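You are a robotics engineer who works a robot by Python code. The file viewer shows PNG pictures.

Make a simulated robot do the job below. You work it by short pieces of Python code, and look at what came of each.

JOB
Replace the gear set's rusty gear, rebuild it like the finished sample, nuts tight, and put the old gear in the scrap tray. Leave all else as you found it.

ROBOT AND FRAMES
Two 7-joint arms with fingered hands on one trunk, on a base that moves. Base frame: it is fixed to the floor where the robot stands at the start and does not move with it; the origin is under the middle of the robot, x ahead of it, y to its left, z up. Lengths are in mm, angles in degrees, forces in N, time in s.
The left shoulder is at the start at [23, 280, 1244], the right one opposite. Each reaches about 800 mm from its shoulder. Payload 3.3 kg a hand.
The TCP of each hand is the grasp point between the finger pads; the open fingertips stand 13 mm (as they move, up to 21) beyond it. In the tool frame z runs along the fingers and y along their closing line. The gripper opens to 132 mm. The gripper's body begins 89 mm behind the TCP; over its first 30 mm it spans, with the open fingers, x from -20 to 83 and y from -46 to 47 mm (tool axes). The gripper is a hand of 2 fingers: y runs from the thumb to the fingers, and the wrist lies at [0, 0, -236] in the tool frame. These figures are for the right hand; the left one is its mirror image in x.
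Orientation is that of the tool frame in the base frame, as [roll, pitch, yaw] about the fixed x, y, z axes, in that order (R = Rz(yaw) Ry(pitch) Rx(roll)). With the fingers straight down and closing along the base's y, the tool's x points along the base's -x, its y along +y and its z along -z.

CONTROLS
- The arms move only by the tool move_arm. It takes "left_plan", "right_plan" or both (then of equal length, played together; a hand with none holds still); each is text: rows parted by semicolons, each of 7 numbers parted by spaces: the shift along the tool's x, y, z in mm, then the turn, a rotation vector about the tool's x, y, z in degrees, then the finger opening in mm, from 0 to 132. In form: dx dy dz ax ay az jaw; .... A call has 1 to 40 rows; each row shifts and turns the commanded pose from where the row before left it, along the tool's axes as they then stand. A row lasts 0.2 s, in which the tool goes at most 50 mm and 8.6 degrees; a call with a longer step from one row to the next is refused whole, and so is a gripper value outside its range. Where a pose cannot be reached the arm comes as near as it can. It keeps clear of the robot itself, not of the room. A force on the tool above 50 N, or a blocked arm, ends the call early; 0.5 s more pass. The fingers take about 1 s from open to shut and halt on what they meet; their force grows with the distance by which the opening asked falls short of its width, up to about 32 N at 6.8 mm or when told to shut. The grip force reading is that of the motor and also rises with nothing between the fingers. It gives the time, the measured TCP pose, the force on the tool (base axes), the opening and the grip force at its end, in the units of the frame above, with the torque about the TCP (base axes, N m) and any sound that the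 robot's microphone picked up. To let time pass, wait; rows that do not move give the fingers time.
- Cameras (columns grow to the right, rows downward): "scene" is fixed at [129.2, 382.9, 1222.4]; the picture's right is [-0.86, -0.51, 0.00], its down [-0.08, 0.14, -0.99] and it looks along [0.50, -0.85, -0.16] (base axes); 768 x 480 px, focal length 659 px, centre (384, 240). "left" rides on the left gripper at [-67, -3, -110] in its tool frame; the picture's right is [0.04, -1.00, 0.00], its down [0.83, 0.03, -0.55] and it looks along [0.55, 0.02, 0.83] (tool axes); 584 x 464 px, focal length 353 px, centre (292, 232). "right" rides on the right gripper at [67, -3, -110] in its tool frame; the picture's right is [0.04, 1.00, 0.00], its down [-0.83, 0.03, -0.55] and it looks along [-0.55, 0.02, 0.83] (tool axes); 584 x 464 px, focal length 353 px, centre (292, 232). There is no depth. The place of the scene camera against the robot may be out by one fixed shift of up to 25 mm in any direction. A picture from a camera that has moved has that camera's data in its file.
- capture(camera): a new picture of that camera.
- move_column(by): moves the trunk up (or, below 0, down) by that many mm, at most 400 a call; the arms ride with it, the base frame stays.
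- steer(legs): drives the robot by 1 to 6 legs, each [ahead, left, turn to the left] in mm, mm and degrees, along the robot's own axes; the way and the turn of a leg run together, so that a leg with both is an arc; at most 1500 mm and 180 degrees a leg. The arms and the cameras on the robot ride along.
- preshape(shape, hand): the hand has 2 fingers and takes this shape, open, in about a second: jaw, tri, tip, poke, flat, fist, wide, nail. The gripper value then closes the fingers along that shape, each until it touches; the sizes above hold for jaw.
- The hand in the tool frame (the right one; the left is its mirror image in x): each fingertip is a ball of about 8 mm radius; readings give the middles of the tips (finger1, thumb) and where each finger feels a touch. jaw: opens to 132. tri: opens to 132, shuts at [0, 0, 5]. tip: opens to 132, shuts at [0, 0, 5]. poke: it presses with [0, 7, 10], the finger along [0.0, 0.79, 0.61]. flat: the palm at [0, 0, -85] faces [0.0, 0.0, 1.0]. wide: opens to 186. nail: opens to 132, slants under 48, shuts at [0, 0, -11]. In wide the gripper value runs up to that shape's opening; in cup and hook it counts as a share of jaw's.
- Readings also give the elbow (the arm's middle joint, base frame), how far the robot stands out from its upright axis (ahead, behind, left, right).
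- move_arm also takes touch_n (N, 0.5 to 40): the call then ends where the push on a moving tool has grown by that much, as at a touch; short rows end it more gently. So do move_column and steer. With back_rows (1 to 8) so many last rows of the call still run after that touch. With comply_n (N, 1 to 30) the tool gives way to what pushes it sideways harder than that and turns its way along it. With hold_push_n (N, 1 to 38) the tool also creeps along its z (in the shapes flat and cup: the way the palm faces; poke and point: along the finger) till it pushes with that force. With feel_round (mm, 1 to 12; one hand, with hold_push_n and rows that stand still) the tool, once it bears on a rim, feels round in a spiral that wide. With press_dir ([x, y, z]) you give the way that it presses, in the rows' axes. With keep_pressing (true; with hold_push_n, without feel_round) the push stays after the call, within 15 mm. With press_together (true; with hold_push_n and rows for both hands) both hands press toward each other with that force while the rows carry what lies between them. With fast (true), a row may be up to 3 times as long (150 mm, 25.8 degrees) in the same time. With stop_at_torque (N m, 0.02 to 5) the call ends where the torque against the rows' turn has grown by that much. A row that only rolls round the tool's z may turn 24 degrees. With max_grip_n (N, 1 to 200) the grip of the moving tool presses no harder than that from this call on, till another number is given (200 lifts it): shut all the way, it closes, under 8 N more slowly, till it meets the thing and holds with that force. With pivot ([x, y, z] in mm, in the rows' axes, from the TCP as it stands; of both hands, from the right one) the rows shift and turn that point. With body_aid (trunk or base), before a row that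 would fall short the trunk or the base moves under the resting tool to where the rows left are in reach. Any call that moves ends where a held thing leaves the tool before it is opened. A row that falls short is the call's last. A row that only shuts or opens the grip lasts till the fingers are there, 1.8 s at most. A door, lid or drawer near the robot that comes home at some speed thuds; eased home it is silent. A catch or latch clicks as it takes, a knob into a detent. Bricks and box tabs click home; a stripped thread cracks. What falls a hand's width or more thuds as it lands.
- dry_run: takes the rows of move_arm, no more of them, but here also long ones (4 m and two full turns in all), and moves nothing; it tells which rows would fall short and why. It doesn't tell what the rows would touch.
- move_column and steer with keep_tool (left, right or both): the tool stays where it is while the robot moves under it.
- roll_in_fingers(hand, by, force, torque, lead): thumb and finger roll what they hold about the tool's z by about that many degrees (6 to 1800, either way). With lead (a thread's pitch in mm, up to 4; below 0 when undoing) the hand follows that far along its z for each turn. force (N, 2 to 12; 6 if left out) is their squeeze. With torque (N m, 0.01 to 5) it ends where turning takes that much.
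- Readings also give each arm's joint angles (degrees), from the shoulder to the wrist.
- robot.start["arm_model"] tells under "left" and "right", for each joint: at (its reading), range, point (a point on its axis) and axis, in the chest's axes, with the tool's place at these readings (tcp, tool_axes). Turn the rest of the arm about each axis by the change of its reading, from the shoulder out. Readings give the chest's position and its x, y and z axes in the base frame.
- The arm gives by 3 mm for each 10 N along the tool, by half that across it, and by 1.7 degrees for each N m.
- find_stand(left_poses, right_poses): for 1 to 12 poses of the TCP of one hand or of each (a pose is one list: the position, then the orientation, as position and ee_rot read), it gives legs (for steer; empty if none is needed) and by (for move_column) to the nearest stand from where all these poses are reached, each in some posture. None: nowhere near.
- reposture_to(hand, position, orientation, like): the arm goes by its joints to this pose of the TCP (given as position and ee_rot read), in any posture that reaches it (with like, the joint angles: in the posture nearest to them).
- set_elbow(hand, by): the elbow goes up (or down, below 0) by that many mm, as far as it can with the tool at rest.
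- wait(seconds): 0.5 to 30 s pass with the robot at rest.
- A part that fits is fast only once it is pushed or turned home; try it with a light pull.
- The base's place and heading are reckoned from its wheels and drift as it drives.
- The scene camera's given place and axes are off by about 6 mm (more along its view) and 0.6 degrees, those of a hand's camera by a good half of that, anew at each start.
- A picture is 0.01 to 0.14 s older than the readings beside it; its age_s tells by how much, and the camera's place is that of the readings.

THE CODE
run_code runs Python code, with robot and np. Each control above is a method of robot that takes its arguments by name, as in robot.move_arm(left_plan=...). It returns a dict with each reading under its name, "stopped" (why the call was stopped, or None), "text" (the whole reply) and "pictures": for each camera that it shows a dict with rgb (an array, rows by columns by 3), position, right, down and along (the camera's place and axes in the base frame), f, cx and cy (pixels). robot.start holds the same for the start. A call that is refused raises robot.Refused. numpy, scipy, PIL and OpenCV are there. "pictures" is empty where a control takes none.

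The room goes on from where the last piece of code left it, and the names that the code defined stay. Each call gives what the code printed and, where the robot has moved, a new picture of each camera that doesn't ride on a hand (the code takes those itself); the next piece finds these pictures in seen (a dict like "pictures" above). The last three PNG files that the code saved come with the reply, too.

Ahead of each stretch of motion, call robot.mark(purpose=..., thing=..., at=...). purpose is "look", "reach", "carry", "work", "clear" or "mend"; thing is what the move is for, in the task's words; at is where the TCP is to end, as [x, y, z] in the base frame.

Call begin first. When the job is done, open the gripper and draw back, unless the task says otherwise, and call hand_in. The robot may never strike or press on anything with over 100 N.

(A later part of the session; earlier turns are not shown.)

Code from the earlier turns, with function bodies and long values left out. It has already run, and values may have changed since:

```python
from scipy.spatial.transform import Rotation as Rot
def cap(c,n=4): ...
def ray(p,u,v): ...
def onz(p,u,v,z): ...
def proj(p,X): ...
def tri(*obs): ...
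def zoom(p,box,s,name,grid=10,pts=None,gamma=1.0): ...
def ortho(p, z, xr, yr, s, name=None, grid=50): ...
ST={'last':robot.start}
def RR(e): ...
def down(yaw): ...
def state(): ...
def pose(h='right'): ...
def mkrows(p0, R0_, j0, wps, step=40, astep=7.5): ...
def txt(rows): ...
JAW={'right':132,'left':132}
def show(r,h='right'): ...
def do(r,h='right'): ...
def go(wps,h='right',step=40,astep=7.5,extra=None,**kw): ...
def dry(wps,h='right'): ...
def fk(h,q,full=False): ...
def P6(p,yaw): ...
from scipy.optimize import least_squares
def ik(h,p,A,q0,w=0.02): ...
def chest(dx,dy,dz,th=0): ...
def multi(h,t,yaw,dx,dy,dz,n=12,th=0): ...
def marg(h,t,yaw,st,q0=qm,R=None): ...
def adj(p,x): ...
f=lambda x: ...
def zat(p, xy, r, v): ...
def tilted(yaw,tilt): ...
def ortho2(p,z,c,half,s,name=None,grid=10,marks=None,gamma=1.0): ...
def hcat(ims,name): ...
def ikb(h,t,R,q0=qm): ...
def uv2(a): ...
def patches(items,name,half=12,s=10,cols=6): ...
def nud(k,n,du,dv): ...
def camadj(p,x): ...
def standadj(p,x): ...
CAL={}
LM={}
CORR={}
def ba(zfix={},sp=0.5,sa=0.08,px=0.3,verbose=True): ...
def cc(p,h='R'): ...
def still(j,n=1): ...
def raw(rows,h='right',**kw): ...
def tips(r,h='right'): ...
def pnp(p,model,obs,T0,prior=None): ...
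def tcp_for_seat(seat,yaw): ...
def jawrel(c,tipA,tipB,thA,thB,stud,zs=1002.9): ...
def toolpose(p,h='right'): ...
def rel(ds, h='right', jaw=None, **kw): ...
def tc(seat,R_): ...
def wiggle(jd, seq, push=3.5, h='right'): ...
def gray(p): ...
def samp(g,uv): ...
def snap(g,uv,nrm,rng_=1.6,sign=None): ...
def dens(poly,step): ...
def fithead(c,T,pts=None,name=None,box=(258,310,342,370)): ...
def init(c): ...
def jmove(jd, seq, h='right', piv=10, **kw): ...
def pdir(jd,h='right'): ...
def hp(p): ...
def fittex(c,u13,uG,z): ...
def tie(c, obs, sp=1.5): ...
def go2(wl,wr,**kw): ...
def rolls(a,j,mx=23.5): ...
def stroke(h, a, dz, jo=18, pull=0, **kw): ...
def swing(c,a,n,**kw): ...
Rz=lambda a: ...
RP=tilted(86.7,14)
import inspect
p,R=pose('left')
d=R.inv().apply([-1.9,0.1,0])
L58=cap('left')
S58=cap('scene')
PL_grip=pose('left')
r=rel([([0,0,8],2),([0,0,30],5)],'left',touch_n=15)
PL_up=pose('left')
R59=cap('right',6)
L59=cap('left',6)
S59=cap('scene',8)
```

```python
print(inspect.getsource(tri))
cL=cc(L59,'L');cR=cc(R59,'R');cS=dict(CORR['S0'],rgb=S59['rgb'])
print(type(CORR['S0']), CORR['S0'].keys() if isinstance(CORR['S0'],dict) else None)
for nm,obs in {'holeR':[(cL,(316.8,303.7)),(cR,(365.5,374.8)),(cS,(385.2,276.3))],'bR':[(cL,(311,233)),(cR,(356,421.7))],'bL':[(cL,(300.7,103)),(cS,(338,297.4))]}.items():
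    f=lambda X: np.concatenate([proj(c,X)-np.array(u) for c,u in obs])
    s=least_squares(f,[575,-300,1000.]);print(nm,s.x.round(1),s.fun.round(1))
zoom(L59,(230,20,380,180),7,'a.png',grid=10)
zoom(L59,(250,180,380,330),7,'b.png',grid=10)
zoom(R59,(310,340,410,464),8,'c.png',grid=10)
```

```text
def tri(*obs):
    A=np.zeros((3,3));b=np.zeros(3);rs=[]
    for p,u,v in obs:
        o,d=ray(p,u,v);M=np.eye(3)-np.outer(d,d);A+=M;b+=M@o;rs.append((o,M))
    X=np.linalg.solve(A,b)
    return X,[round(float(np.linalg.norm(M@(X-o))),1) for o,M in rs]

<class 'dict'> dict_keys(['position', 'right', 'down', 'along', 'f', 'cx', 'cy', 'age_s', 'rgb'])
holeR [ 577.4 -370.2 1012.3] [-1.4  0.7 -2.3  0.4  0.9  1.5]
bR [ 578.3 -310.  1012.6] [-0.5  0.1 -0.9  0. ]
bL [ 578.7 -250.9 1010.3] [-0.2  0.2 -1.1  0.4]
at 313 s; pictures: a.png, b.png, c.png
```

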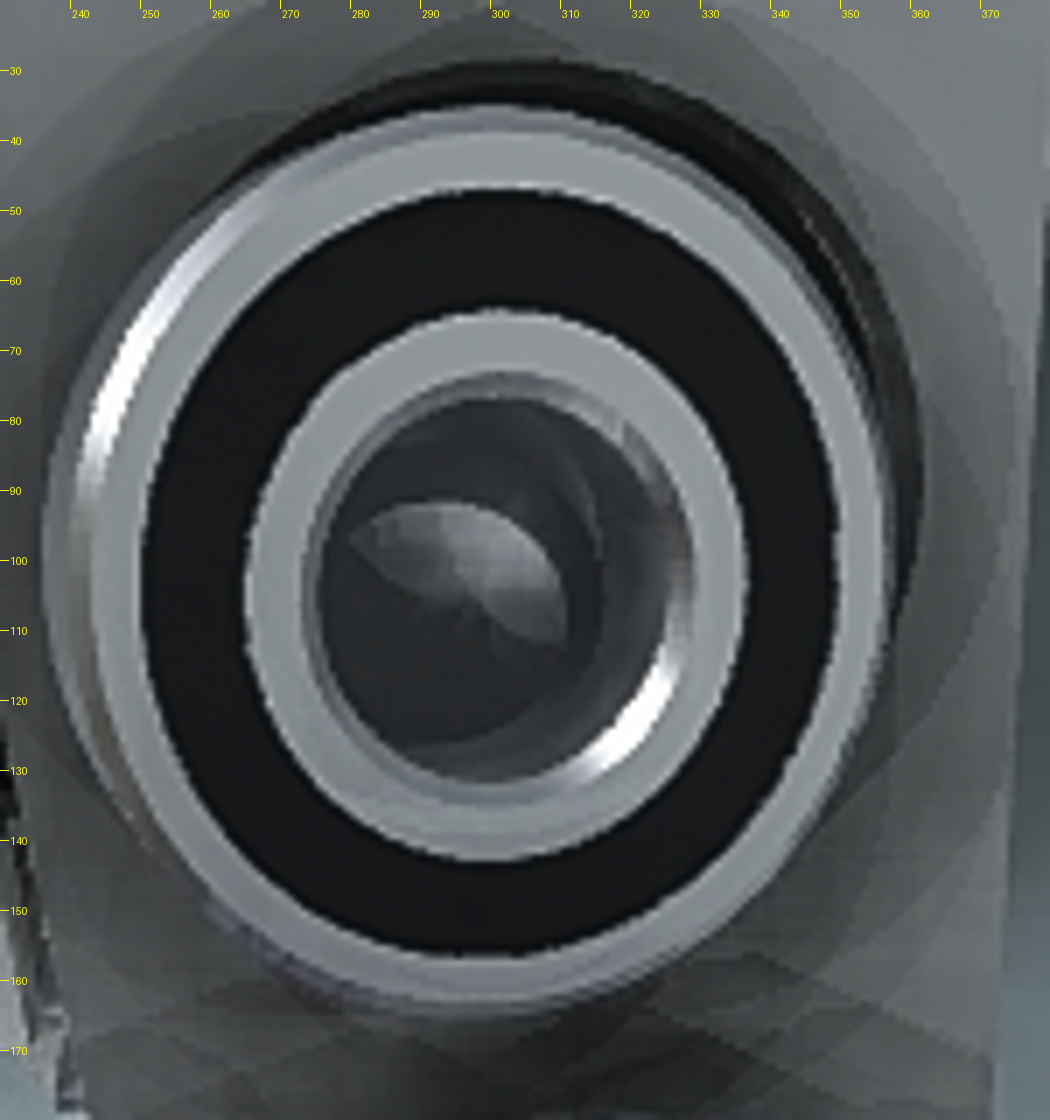

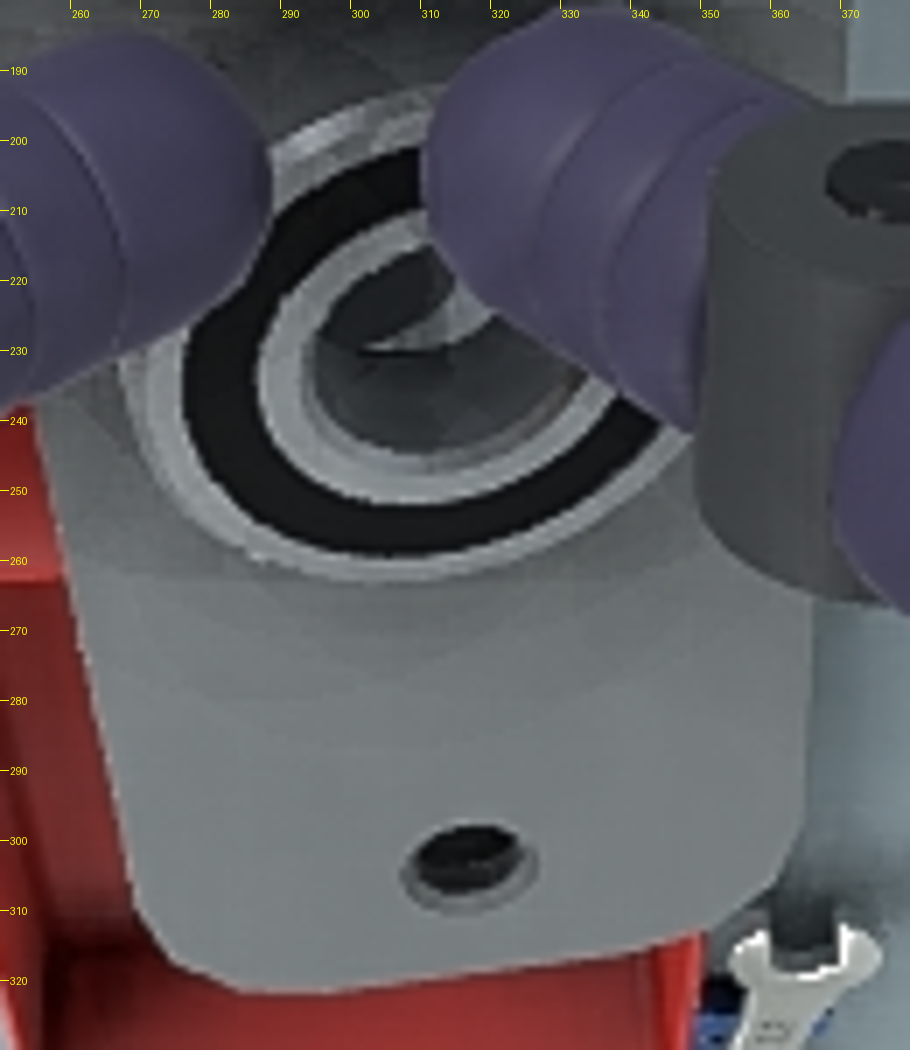

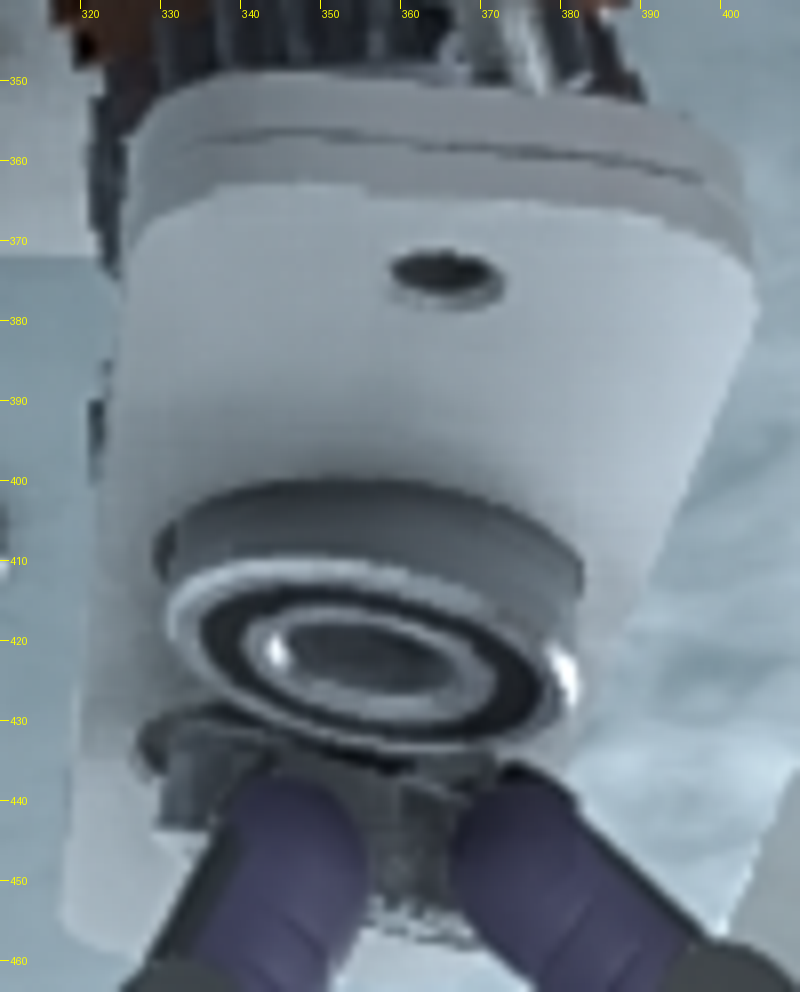

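```python
from scipy import ndimage as ndi
def dark_edges(p,c0,rng,thr=60,n=72,ang=None,asp=1.0):
    g=p['rgb'].astype(float).mean(2);out=[];inn=[]
    for a in np.linspace(0,2*np.pi,n,endpoint=False):
        if ang is not None and not ang(np.degrees(a)): continue
        rr=np.arange(rng[0],rng[1],0.1);u=c0[0]+rr*np.cos(a);v=c0[1]+rr*np.sin(a)*asp
        s=ndi.map_coordinates(g,[v-.5,u-.5],order=1);d=s<thr
        lab,k=ndi.label(d)
        if k==0: continue
        sz=[(lab==i+1).sum() for i in range(k)];i=np.where(lab==np.argmax(sz)+1)[0]
        if i[0]==0 or i[-1]==len(rr)-1: continue
        inn.append((u[i[0]],v[i[0]]));out.append((u[i[-1]],v[i[-1]]))
    return np.array(inn),np.array(out)
def planepts(c,uv,C,n):
    P=[]
    for u,v in uv:
        o,d=ray(c,u,v);P.append(o+d*((C-o)@n)/(d@n))
    return np.array(P)
c58=cc(L58,'L')
i0,o0=dark_edges(L58,(291,152),(36,64),70,asp=0.86)
for e in (i0,o0):
    P=planepts(c58,e,np.array([0,0,995.5]),np.array([0,0,1.]))
    s=least_squares(lambda x: np.hypot(*(P[:,:2]-x[:2]).T)-x[2],[575,-257,12],loss='soft_l1',f_scale=.1);print(len(e),s.x.round(2),np.std(s.fun).round(2))
iL,oL=dark_edges(L59,(300.7,102.5),(32,54),70,asp=1.1)
iR,oR=dark_edges(L59,(311,230),(21,40),70,ang=lambda a:25<a<175 or 215<a<262,asp=0.83)
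iR2,oR2=dark_edges(R59,(356,422.5),(12,25),80,asp=0.45)
print(len(iL),len(iR),len(iR2))
zoom(L59,(230,20,380,280),4,'a.png',pts=np.r_[iL,oL,iR,oR]);zoom(R59,(320,395,395,445),10,'b.png',pts=np.r_[iR2,oR2])
```

```text
62 [ 575.1 -256.8   12.3] 0.67
62 [ 575.2 -256.3   16.7] 0.05
72 38 57
at 313 s; pictures: a.png, b.png
```

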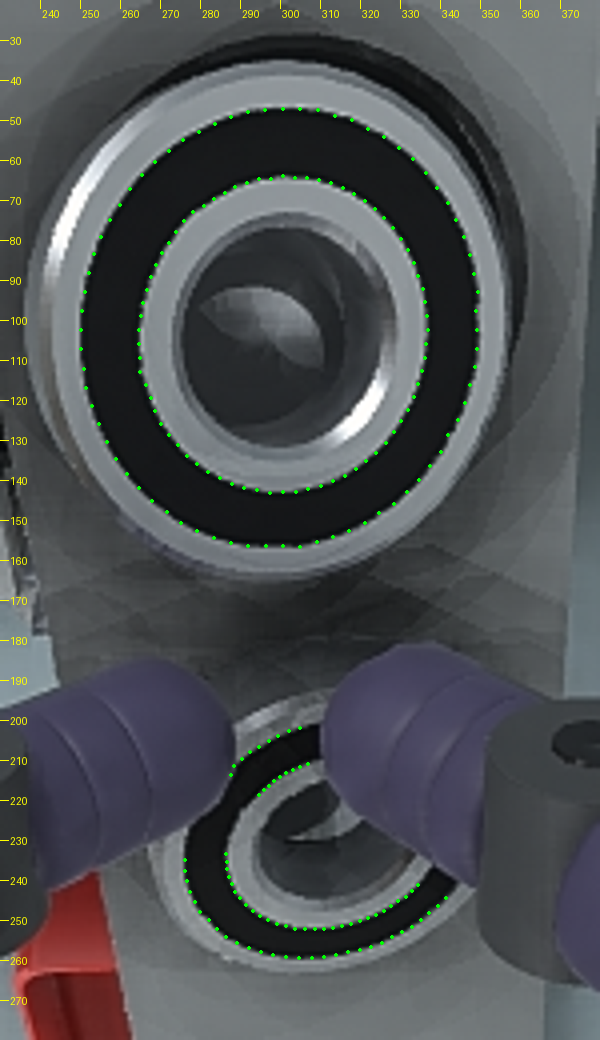

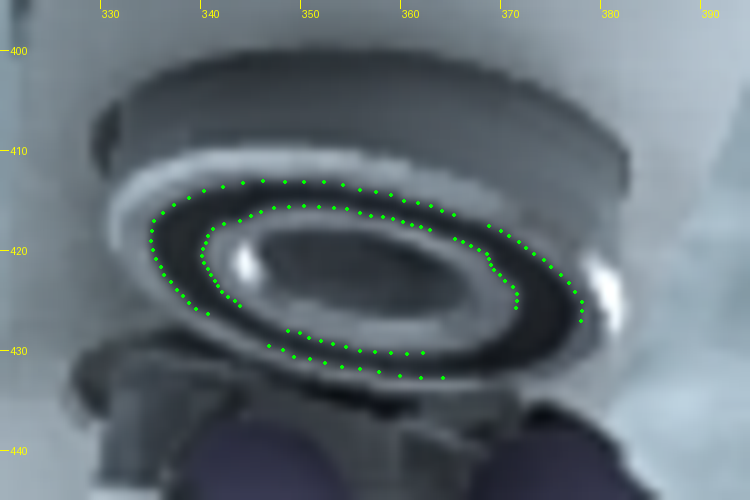

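```python
def fitring(sets,x0,rs=(12.0,16.7)):
    def f(x):
        C=x[:3];n=np.array([x[3],x[4],1]);n/=np.linalg.norm(n);res=[]
        for c,e,r_ in sets:
            P=planepts(c,e,C,n);res.append(np.linalg.norm(P-C,axis=1)-r_)
        return np.concatenate(res)
    s=least_squares(f,x0,loss='soft_l1',f_scale=.1);n=np.array([s.x[3],s.x[4],1]);n/=np.linalg.norm(n)
    print(s.x[:3].round(1),n.round(3),'tilt',np.degrees(np.arccos(n[2])).round(1),'rms',np.std(s.fun).round(3));return s.x[:3],n
np.set_printoptions(precision=3,suppress=True)
bL,nL=fitring([(cL,iL,12.0),(cL,oL,16.7)],[578.7,-250.9,1010.3,.2,.4])
bR,nR=fitring([(cL,iR,12.0),(cL,oR,16.7)],[578.3,-310,1012.6,.15,.15])
bR2,nR2=fitring([(cR,oR2,16.7)],[578.3,-310,1012.6,.15,.15])
def circ(C,n,r,k=36):
    a=np.cross(n,[0,1,0.]);a/=np.linalg.norm(a);b=np.cross(n,a)
    return np.array([C+r*(np.cos(t)*a+np.sin(t)*b) for t in np.linspace(0,2*np.pi,k,endpoint=False)])
pts=np.r_[circ(bL,nL,20),circ(bL-12*nL,nL,20),circ(bR,nR,20),circ(bR-12*nR,nR,20)]
zoom(S59,(285,260,410,350),9,'a.png',pts=proj(cS,pts))
zoom(R59,(310,340,410,464),8,'b.png',pts=proj(cR,pts))
zoom(S58,(285,270,410,350),9,'c.png',pts=proj(cS,np.r_[circ(np.array([575.2,-256.6,995.5]),np.array([0,0,1.]),20),circ(np.array([575.2,-256.6,988.7]),np.array([0,0,1.]),20)]))
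```

```text
[ 579.  -252.3 1009.1] [0.275 0.345 0.897] tilt 26.2 rms 0.078
[ 579.7 -309.9 1011.9] [0.186 0.122 0.975] tilt 12.9 rms 0.132
[ 577.7 -311.3 1014.6] [0.201 0.115 0.973] tilt 13.4 rms 0.204
at 313 s; pictures: a.png, b.png, c.png
```

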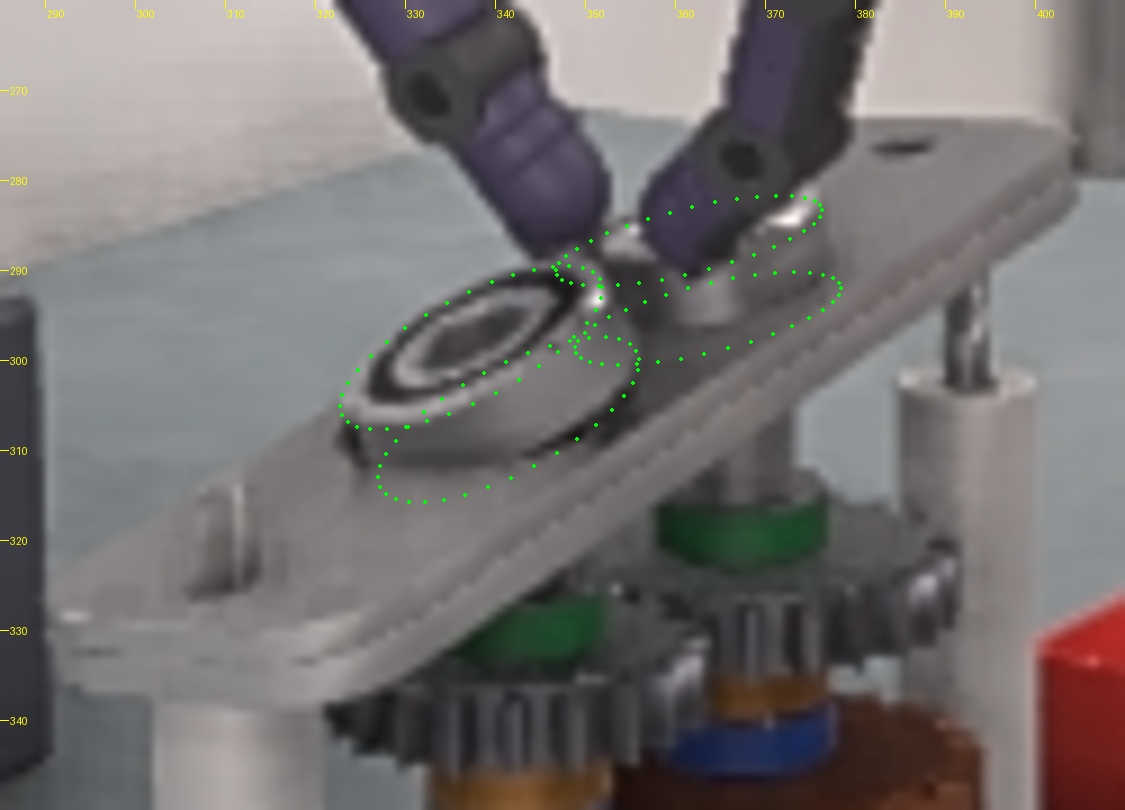

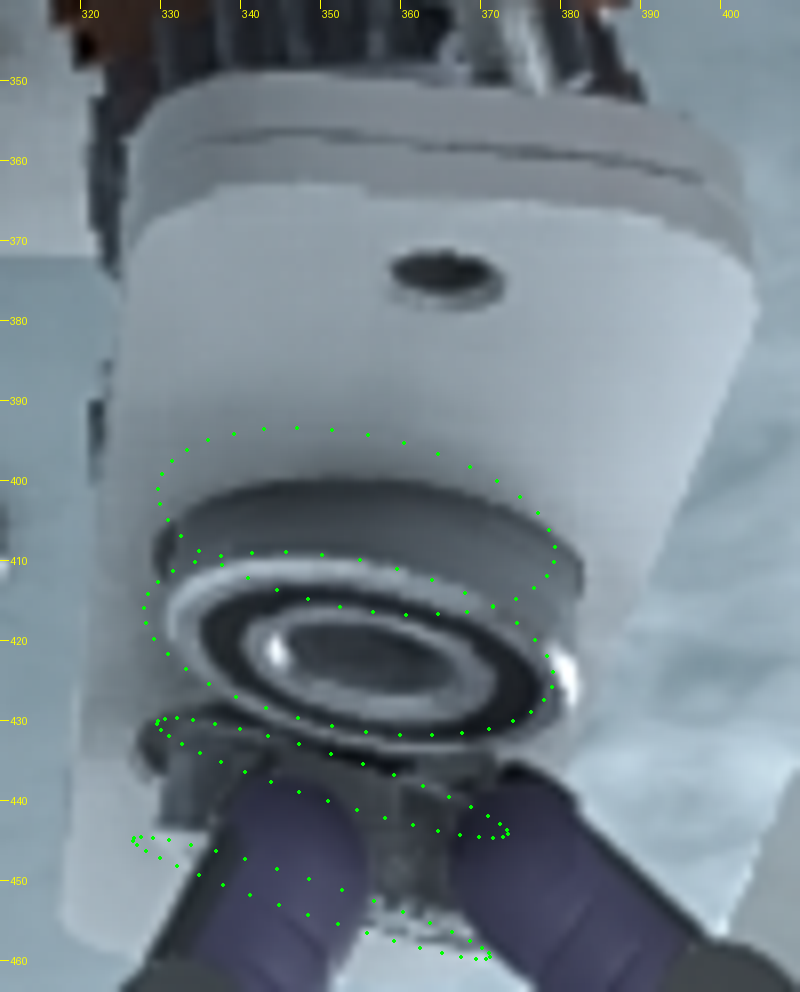

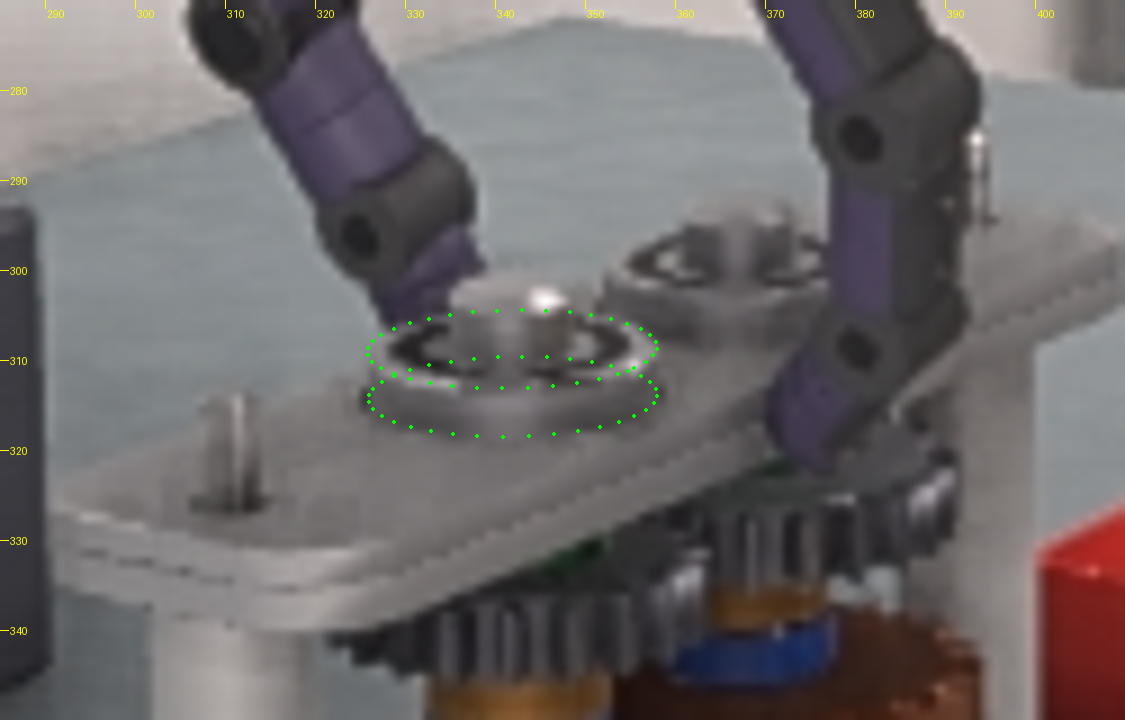

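```python
def frame(z,y):
    z=np.array(z,float);z/=np.linalg.norm(z);y=np.array(y,float);y-=z*(y@z);y/=np.linalg.norm(y)
    return Rot.from_matrix(np.c_[np.cross(y,z),y,z])
RbL=frame(-nL,-np.r_[uv2(-21)[:2],-0.149]);print(RbL.as_matrix(),RP.as_matrix())
PbL=bL+0.4*nL
print(ikb('left',PbL,RbL),ikb('left',PbL+30*nL,RbL))
for P in [(690,-230,873),(690,-190,873),(700,-150,873)]:
    for yw in (70,86.7,110): print(P,yw,ikb('left',P,down(yw)),ikb('right',P,down(yw)))
print('shaft L vertical',ikb('left',(575,-257,1030),down(86.7)),ikb('right',(575,-257,1030),down(86.7)))
```

```text
[[-0.267 -0.924 -0.275]
 [-0.869  0.354 -0.345]
 [ 0.416  0.147 -0.897]] [[-0.056 -0.998 -0.014]
 [-0.969  0.058 -0.242]
 [ 0.242  0.    -0.97 ]]
(array([  96.073,   -1.394, -106.167,   86.709,  -54.474,   24.946,
        -21.699]), np.float64(0.01217608176609625), np.float64(21.60606950104438)) (array([ 100.629,    0.395, -106.337,   87.89 ,  -54.041,   29.153,
        -20.806]), np.float64(0.010997170797390893), np.float64(23.39506018326033))
(690, -230, 873) 70 (array([  49.134,  -23.   ,  -28.62 ,   33.184,  -56.43 ,  -80.448,
       -114.705]), np.float64(5.97219414064024), np.float64(3.552713678800501e-15)) (array([  79.362,  -14.337, -113.65 ,   49.449,  -67.174,    5.027,
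          3.263]), np.float64(0.04785795972093037), np.float64(8.663422888212853))
(690, -230, 873) 86.7 (array([ 49.104, -23.   , -28.589,  33.237, -56.428, -80.497, -98.02 ]), np.float64(5.97723871976156), np.float64(3.552713678800501e-15)) (array([  79.362,  -14.337, -113.65 ,   49.447,  -67.174,    5.027,
        -13.439]), np.float64(0.047860586698569206), np.float64(8.663269209253256))
(690, -230, 873) 110 (array([ 49.085, -23.   , -28.568,  33.26 , -56.386, -80.525, -74.771]), np.float64(5.978960623324656), np.float64(3.552713678800501e-15)) (array([  79.367,  -14.339, -113.663,   49.449,  -67.165,    5.039,
        -36.732]), np.float64(0.047876918677200404), np.float64(8.661069129689063))
(690, -190, 873) 70 (array([  79.073,  -21.886, -119.726,   38.653,  -65.413,   12.525,
        -50.208]), np.float64(0.10634061710464525), np.float64(1.1144658927823237)) (array([  78.243,  -23.   , -117.261,   37.468,  -66.137,   10.194,
          1.678]), np.float64(7.924828769926307), np.float64(2.6427215971125406e-10))
(690, -190, 873) 86.7 (array([  79.06 ,  -21.891, -119.699,   38.617,  -65.434,   12.508,
        -33.544]), np.float64(0.10647307845200041), np.float64(1.1087429398743218)) (array([  78.244,  -23.   , -117.266,   37.469,  -66.133,   10.199,
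        -15.019]), np.float64(7.925547883418128), np.float64(3.1238656106324925e-10))
(690, -190, 873) 110 (array([  79.06 ,  -21.897, -119.71 ,   38.604,  -65.431,   12.52 ,
        -10.247]), np.float64(0.10656838107001339), np.float64(1.1032983506224525)) (array([  78.245,  -23.   , -117.269,   37.47 ,  -66.13 ,   10.202,
        -38.317]), np.float64(7.928227951985812), np.float64(1.4516281510168483e-09))
(700, -150, 873) 70 (array([  79.503,  -13.637, -114.965,   44.973,  -66.563,    7.784,
        -53.691]), np.float64(0.053449231613461684), np.float64(9.363069653620128)) (array([  74.819,  -23.   , -104.645,   34.042,  -68.837,   -1.568,
         -5.162]), np.float64(35.261501504334994), np.float64(3.552713678800501e-15))
(700, -150, 873) 86.7 (array([  79.478,  -13.638, -114.902,   44.928,  -66.604,    7.738,
        -37.048]), np.float64(0.05345091713277148), np.float64(9.362104254563146)) (array([  74.825,  -23.   , -104.665,   34.05 ,  -68.829,   -1.549,
        -21.848]), np.float64(35.26223648316129), np.float64(3.552713678800501e-15))
(700, -150, 873) 110 (array([  79.473,  -13.642, -114.896,   44.909,  -66.609,    7.738,
        -13.763]), np.float64(0.05348624955632153), np.float64(9.358075786430978)) (array([  74.833,  -23.   , -104.689,   34.059,  -68.819,   -1.527,
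        -45.132]), np.float64(35.26494738380546), np.float64(3.552713678800501e-15))
shaft L vertical (array([ 112.54 ,  -21.337, -109.596,   88.607,  -62.431,   21.243,
         12.008]), np.float64(0.04204893787717424), np.float64(1.6631792844569873)) (array([ 113.947,   -4.66 , -111.489,  110.389,  -60.167,   14.274,
         33.871]), np.float64(0.012804730556899789), np.float64(18.339515848037763))
at 313 s; pictures: none, as the robot has not moved
```

```python
robot.mark(purpose='mend',thing='left top bearing',at=PbL.round(1).tolist())
p,R=pose('left');JAW['left']=6
r=go([(p+[1,6,10],R,36),(PbL+20*nL,RbL,58)],'left',extra=still(58,1))
tips(r,'left')
L60=cap('left');S60=cap('scene');c=cc(L60,'L')
zoom(L60,(0,0,584,464),2,'a.png',grid=50,pts=proj(c,np.r_[circ(bL,nL,16.7),circ(bR,nR,16.7)]))
zoom(S60,(280,220,440,380),6,'b.png',grid=20)
```

```text
t 314.5 stop: None | p [584.8, -244.3, 1027.1] rot [170.9, -25.0, -107.2] F [0.3, 0.2, -0.3] T [-0.02, -0.02, 0.02] open 55.9 grip 0.0 q [104.3, -0.3, -113.6, 91.2, -43.7, 30.1, -15.7]
    left joints allow a turn about the tool's z of: [180.0, -200.0]
{'left_fingertips': [[-0.5, 37.4, 5.1], [-0.2, -36.5, 4.9]]}
at 314 s; pictures: scene, a.png, b.png
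```

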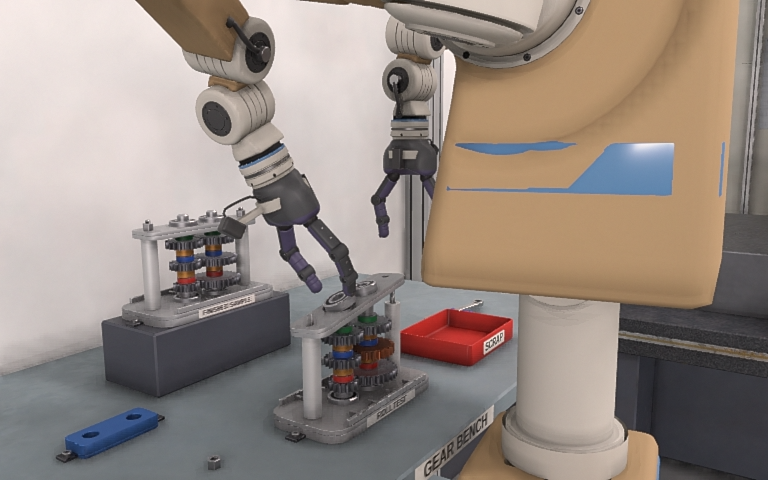

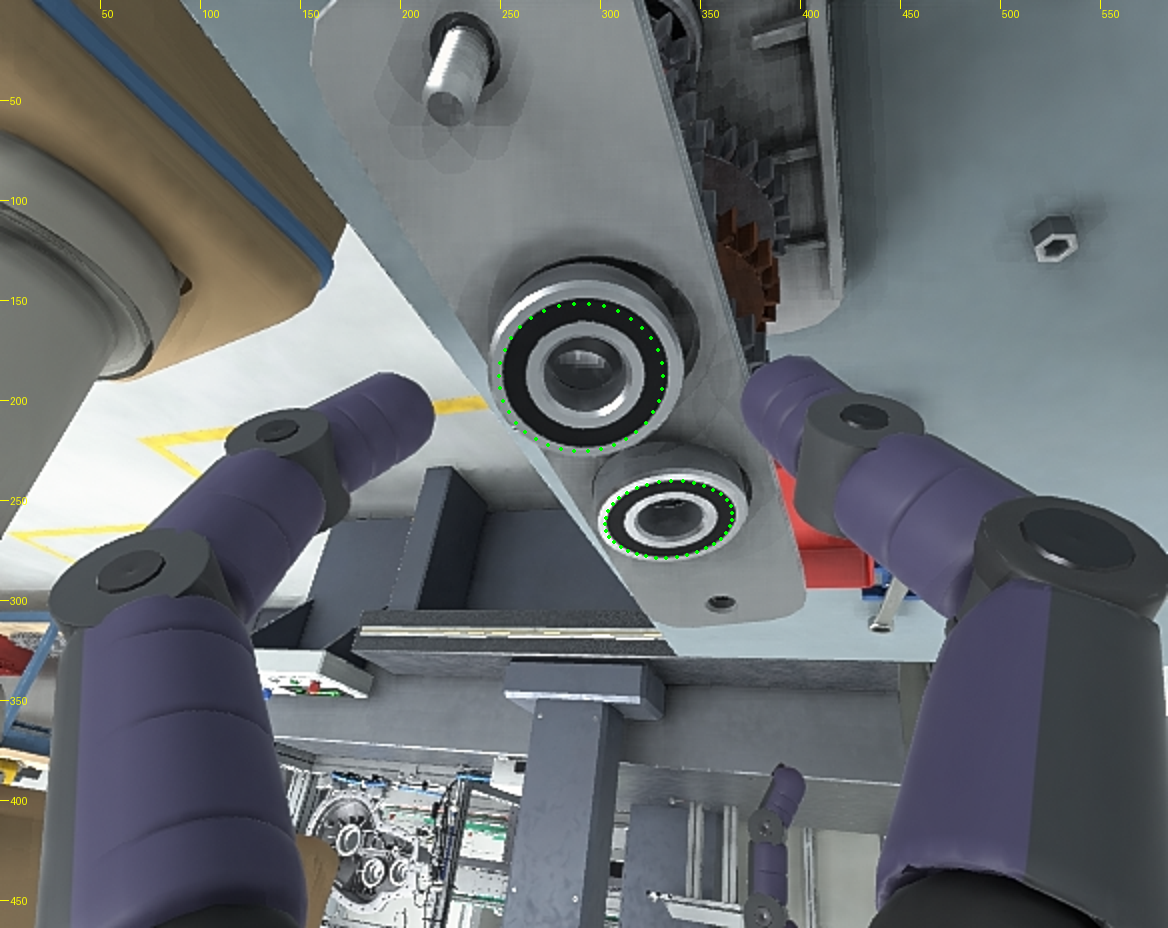

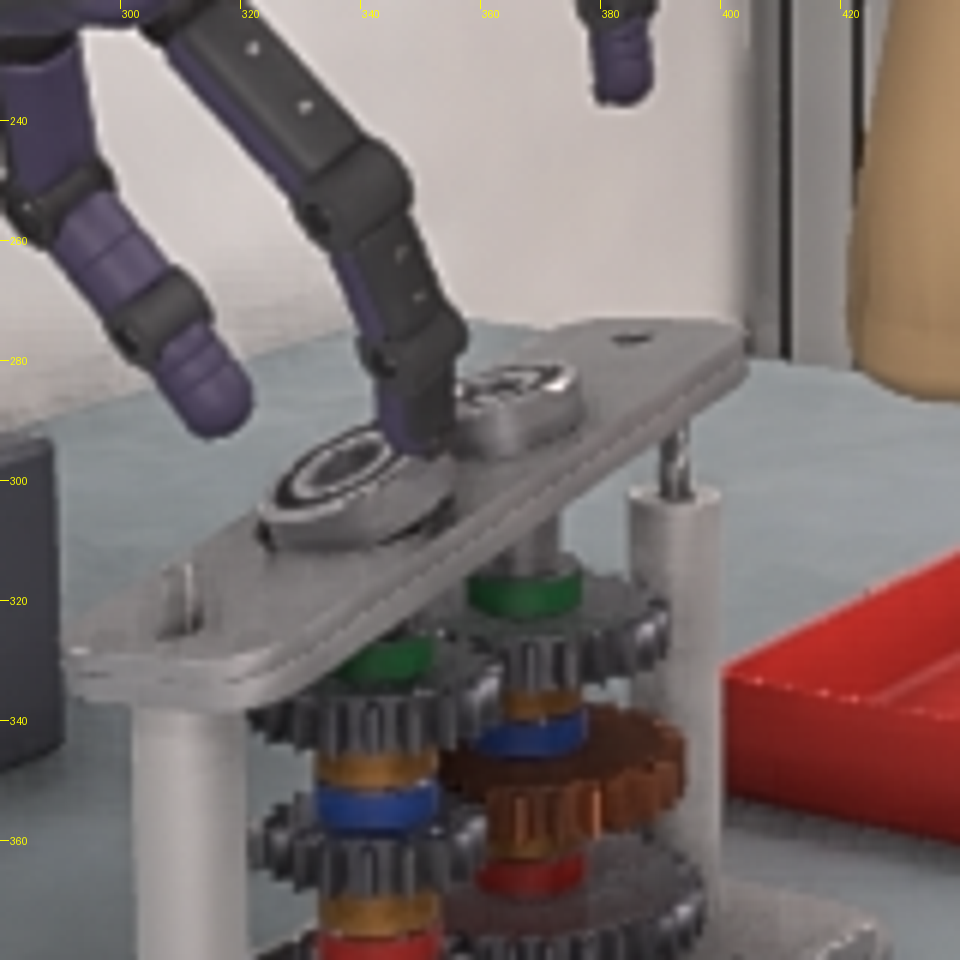

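```python
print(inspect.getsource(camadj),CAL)
p,R=pose('left')
for q in (L60,):
    print(R.inv().apply(np.array(q['position'])-p),[R.inv().apply(q[k]) for k in('right','down','along')])
p_,R_=PL_up;print(R_.inv().apply(np.array(L59['position'])-p_),[R_.inv().apply(L59[k]) for k in('right','down','along')])
p_,R_=PL_grip;print(R_.inv().apply(np.array(L58['position'])-p_),[R_.inv().apply(L58[k]) for k in('right','down','along')])
p_,R_=pose('right');print(R_.inv().apply(np.array(R59['position'])-p_),[R_.inv().apply(R59[k]) for k in('right','down','along')])
```

```text
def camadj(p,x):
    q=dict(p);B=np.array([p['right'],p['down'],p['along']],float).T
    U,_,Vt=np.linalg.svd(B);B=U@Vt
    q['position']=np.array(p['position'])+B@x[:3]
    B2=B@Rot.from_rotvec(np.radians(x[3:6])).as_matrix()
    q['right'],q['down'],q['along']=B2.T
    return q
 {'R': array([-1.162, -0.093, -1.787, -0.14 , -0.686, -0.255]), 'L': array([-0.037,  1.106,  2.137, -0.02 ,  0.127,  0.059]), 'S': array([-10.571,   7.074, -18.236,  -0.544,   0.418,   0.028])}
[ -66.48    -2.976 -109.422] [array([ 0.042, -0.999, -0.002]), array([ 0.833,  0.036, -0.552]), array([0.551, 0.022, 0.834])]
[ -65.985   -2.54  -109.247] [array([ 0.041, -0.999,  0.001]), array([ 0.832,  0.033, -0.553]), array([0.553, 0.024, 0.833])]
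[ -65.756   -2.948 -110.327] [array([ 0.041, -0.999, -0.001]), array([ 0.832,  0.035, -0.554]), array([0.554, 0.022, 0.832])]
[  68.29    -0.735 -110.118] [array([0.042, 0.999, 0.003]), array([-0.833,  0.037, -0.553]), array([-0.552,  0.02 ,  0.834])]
at 314 s; pictures: none, as the robot has not moved
```

```python
TC={'left':camadj(dict(position=[-66.6,-2.9,-110],right=[.041,-.999,0],down=[.832,.035,-.553],along=[.553,.023,.833],f=L60['f'],cx=L60['cx'],cy=L60['cy']),CAL['L']),
    'right':camadj(dict(position=[66.6,-2.9,-110],right=[.041,.999,0],down=[-.832,.035,-.553],along=[-.553,.023,.833],f=R59['f'],cx=R59['cx'],cy=R59['cy']),CAL['R'])}
def tcam(pic,h,p=None,R=None):
    # camera placed by the nominal mount at a given tool pose (default: last reading)
    if p is None: p,R=pose(h)
    t=TC[h];return dict(t,rgb=pic['rgb'],position=p+R.apply(t['position']),right=R.apply(t['right']),down=R.apply(t['down']),along=R.apply(t['along']))
print(proj(TC['left'],[[0,37,5],[0,-37,5],[0,0,5],[0,0,-11]]),proj(TC['right'],[[0,48.5,5.5],[0,-48.5,5.5],[0,0,5],[0,0,-11]]))
zoom(L60,(160,150,430,260),4,'a.png',pts=np.r_[proj(TC['left'],circ(np.array([0,37,5.]),np.array(TC['left']['position'])-[0,37,5],8)),proj(TC['left'],circ(np.array([0,-37,5.]),np.array(TC['left']['position'])-[0,-37,5],8))] if False else proj(TC['left'],[[0,37,5],[0,-37,5]]))
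zoom(R59,(130,150,480,260),3,'b.png',pts=proj(TC['right'],[[0,48.4,5.5],[0,-48.6,5.5]]))
c=tcam(L60,'left')
i_,o_=dark_edges(L60,(292,187),(25,47),70,asp=0.9)
bL,nL=fitring([(c,i_,12.0),(c,o_,16.7)],[579,-252,1009,.3,.38])
i_,o_=dark_edges(L60,(335,260),(19,37),70,asp=0.6)
bR,nR=fitring([(c,i_,12.0),(c,o_,16.7)],[579,-310,1012,.2,.12])
p,R=pose('left');print(R.inv().apply(bL-p),R.inv().apply(nL))
```

```text
[[191.616 210.686]
 [391.326 203.276]
 [290.887 207.003]
 [290.882 230.807]] [[425.949 214.508]
 [172.554 204.44 ]
 [299.759 210.152]
 [300.027 233.619]]
[ 580.1 -251.4 1009.3] [0.274 0.348 0.897] tilt 26.3 rms 0.121
[ 580.6 -308.8 1013. ] [0.194 0.107 0.975] tilt 12.8 rms 0.378
[-0.081 -0.732 19.722] [ 0.004 -0.    -1.   ]
at 314 s; pictures: a.png, b.png
```

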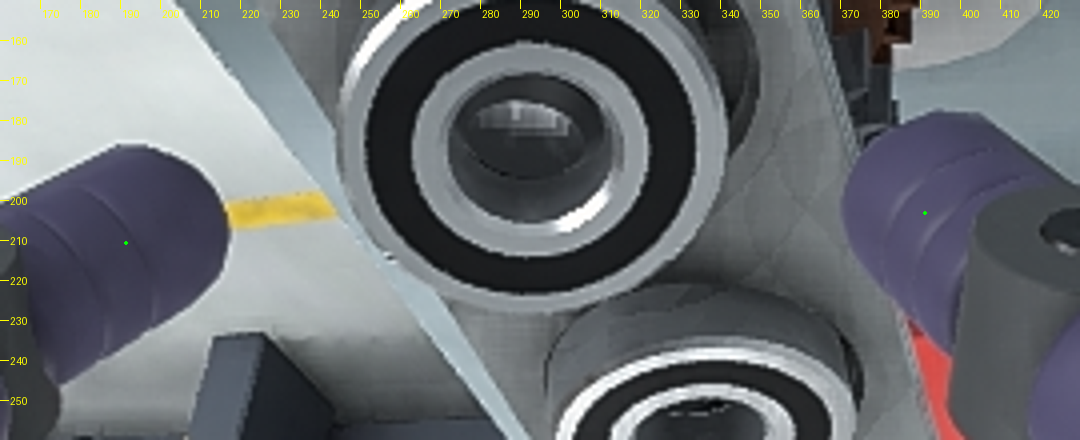

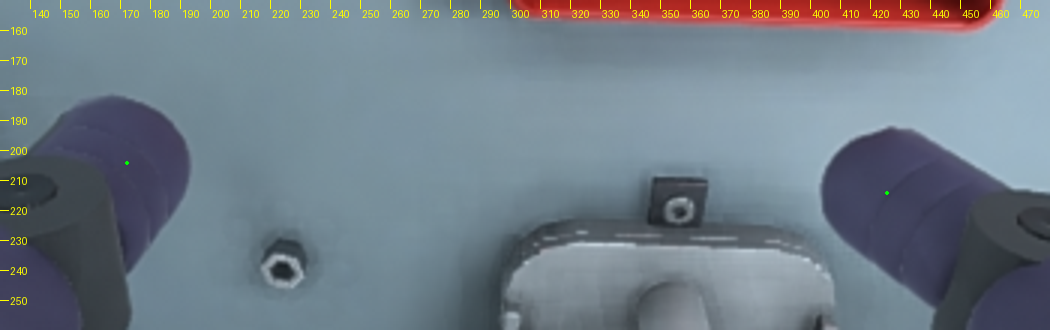

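```python
r=raw([[0.5,0.15,6,0,0,0,54]]*2+[[0,0,3.5,0,0,0,52]]*2,'left',touch_n=2.5)
r=raw(still(0,3),'left',max_grip_n=14);tips(r,'left')
L61=cap('left');S61=cap('scene');c=tcam(L61,'left')
zoom(L61,(100,60,484,340),3,'a.png',grid=20)
zoom(S61,(280,240,440,380),6,'b.png',grid=20)
```

```text
t 316.2 stop: stopped in row 4 (left hand): the force on the tool changed by as much as was asked; the commanded pose now lies on the row's line, as far along as the tool got | p [578.5, -252.8, 1012.9] rot [170.9, -24.9, -107.1] F [0.9, -0.2, 1.0] T [-0.01, -0.03, 0.03] open 51.3 grip 0.1 q [102.2, -1.6, -114.2, 90.9, -43.2, 27.7, -15.3]
    left joints allow a turn about the tool's z of: [180.0, -200.0] / stopped in row 4 (left hand): the force on the tool changed by as much as was asked; the commanded pose now lies on the row's line, as far along as the tool got
t 317.9 stop: None | p [578.1, -253.1, 1012.6] rot [170.8, -24.9, -107.1] F [0.9, -0.1, 1.7] T [0.01, 0.01, -0.01] open 35.6 grip 10.4 q [102.2, -1.7, -114.2, 90.7, -43.2, 27.8, -15.4]
    left joints allow a turn about the tool's z of: [180.0, -200.0]
{'left_fingertips': [[0.1, 23.9, 4.5], [-0.5, -27.1, 6.2]], 'left_touch': [[-1.3, 19.1, 5.3], [0.1, -20.9, 3.8]]}
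at 318 s; pictures: scene, a.png, b.png
```

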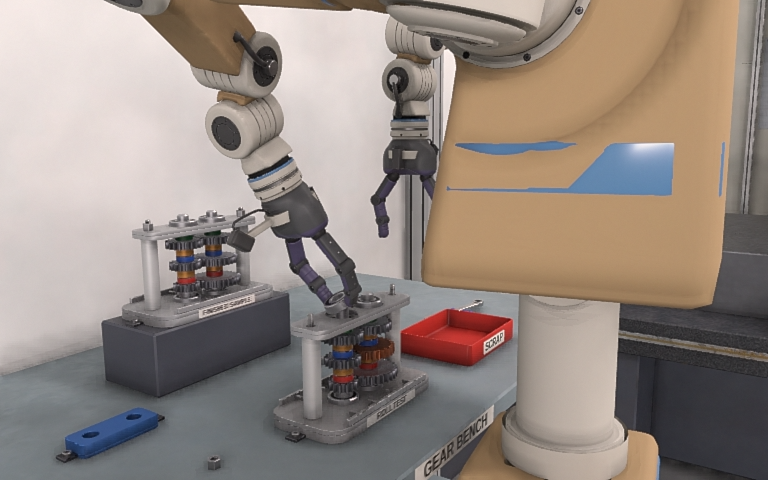

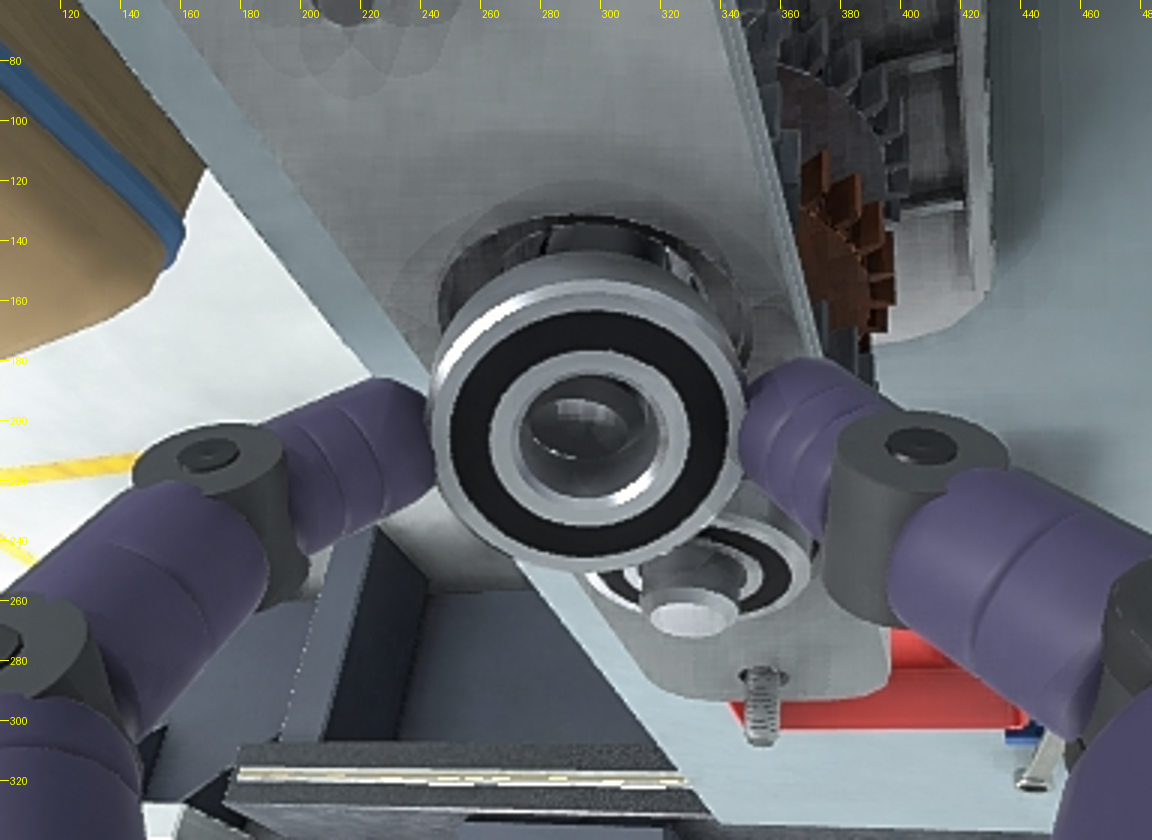

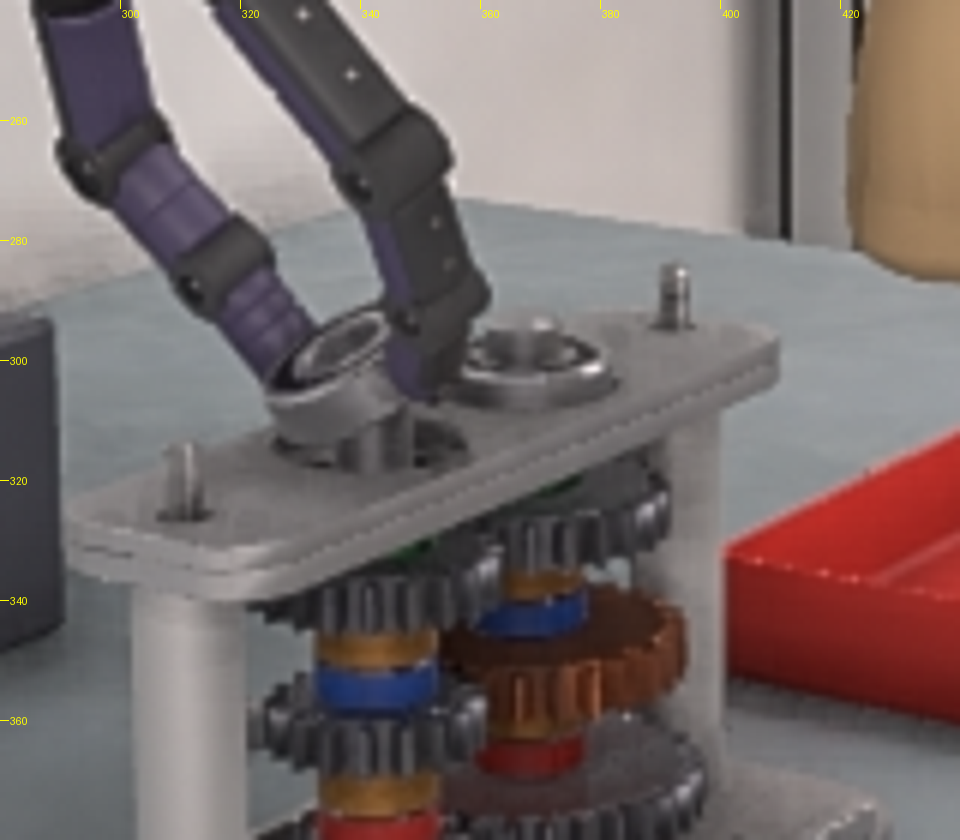

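```python
i_,o_=dark_edges(L61,(296,205),(28,51),70,asp=0.88)
b,n=fitring([(TC['left'],i_,12.0),(TC['left'],o_,16.7)],[0,0,3,0.01,0.01])
print(len(i_))
zoom(S61,(310,280,390,330),12,'b.png',grid=10)
```

```text
[-1.7 -2.1  1.4] [0.013 0.043 0.999] tilt 2.5 rms 0.103
72
at 318 s; pictures: b.png
```

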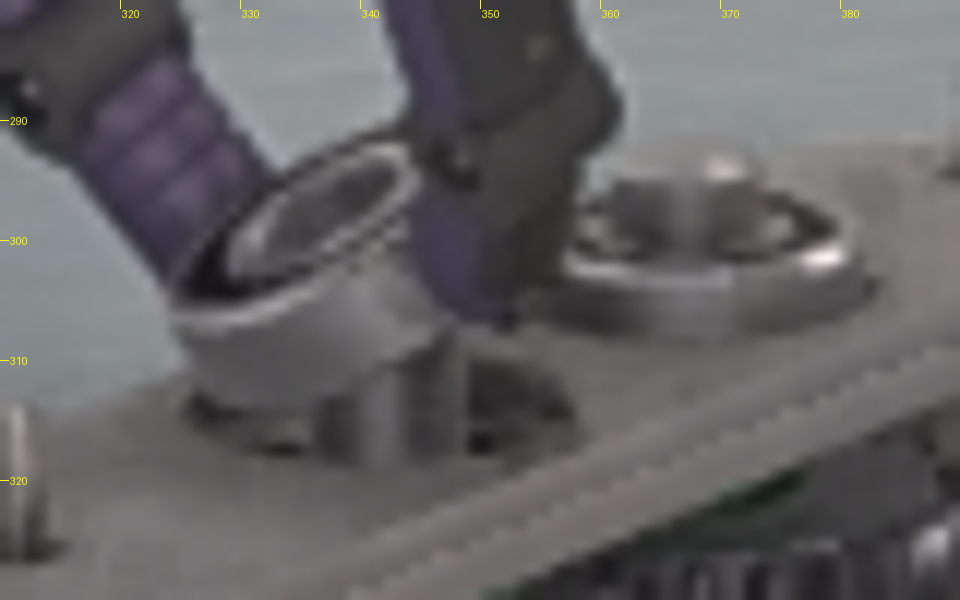

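```python
robot.mark(purpose='carry',thing='left top bearing',at=[690,-150,873.5])
r=rel([([0.8,1.0,8],2),([3,4,20],3)],'left',touch_n=6);tips(r,'left')
L62=cap('left');S62=cap('scene')
i_,o_=dark_edges(L62,(296,205),(28,51),70,asp=0.88)
bT,nT=fitring([(TC['left'],i_,12.0),(TC['left'],o_,16.7)],[0,0,3,0.01,0.01])
zoom(L62,(100,60,484,340),3,'a.png',grid=20)
zoom(S62,(280,240,440,380),6,'b.png',grid=20)
```

```text
t 319.7 stop: None | p [582.7, -246.6, 1039.3] rot [170.8, -24.9, -107.1] F [-0.2, 0.2, -0.5] T [-0.01, 0.0, -0.03] open 35.6 grip 13.8 q [105.6, -0.1, -112.0, 91.9, -44.9, 30.8, -14.6]
    left joints allow a turn about the tool's z of: [180.0, -200.0]
{'left_fingertips': [[0.1, 23.9, 4.5], [-0.2, -26.0, 4.7]], 'left_touch': [[-1.3, 18.8, 5.2], [-1.2, -20.4, 4.1]]}
[-1.9 -1.8  1.4] [0.002 0.03  1.   ] tilt 1.7 rms 0.095
at 320 s; pictures: scene, a.png, b.png
```

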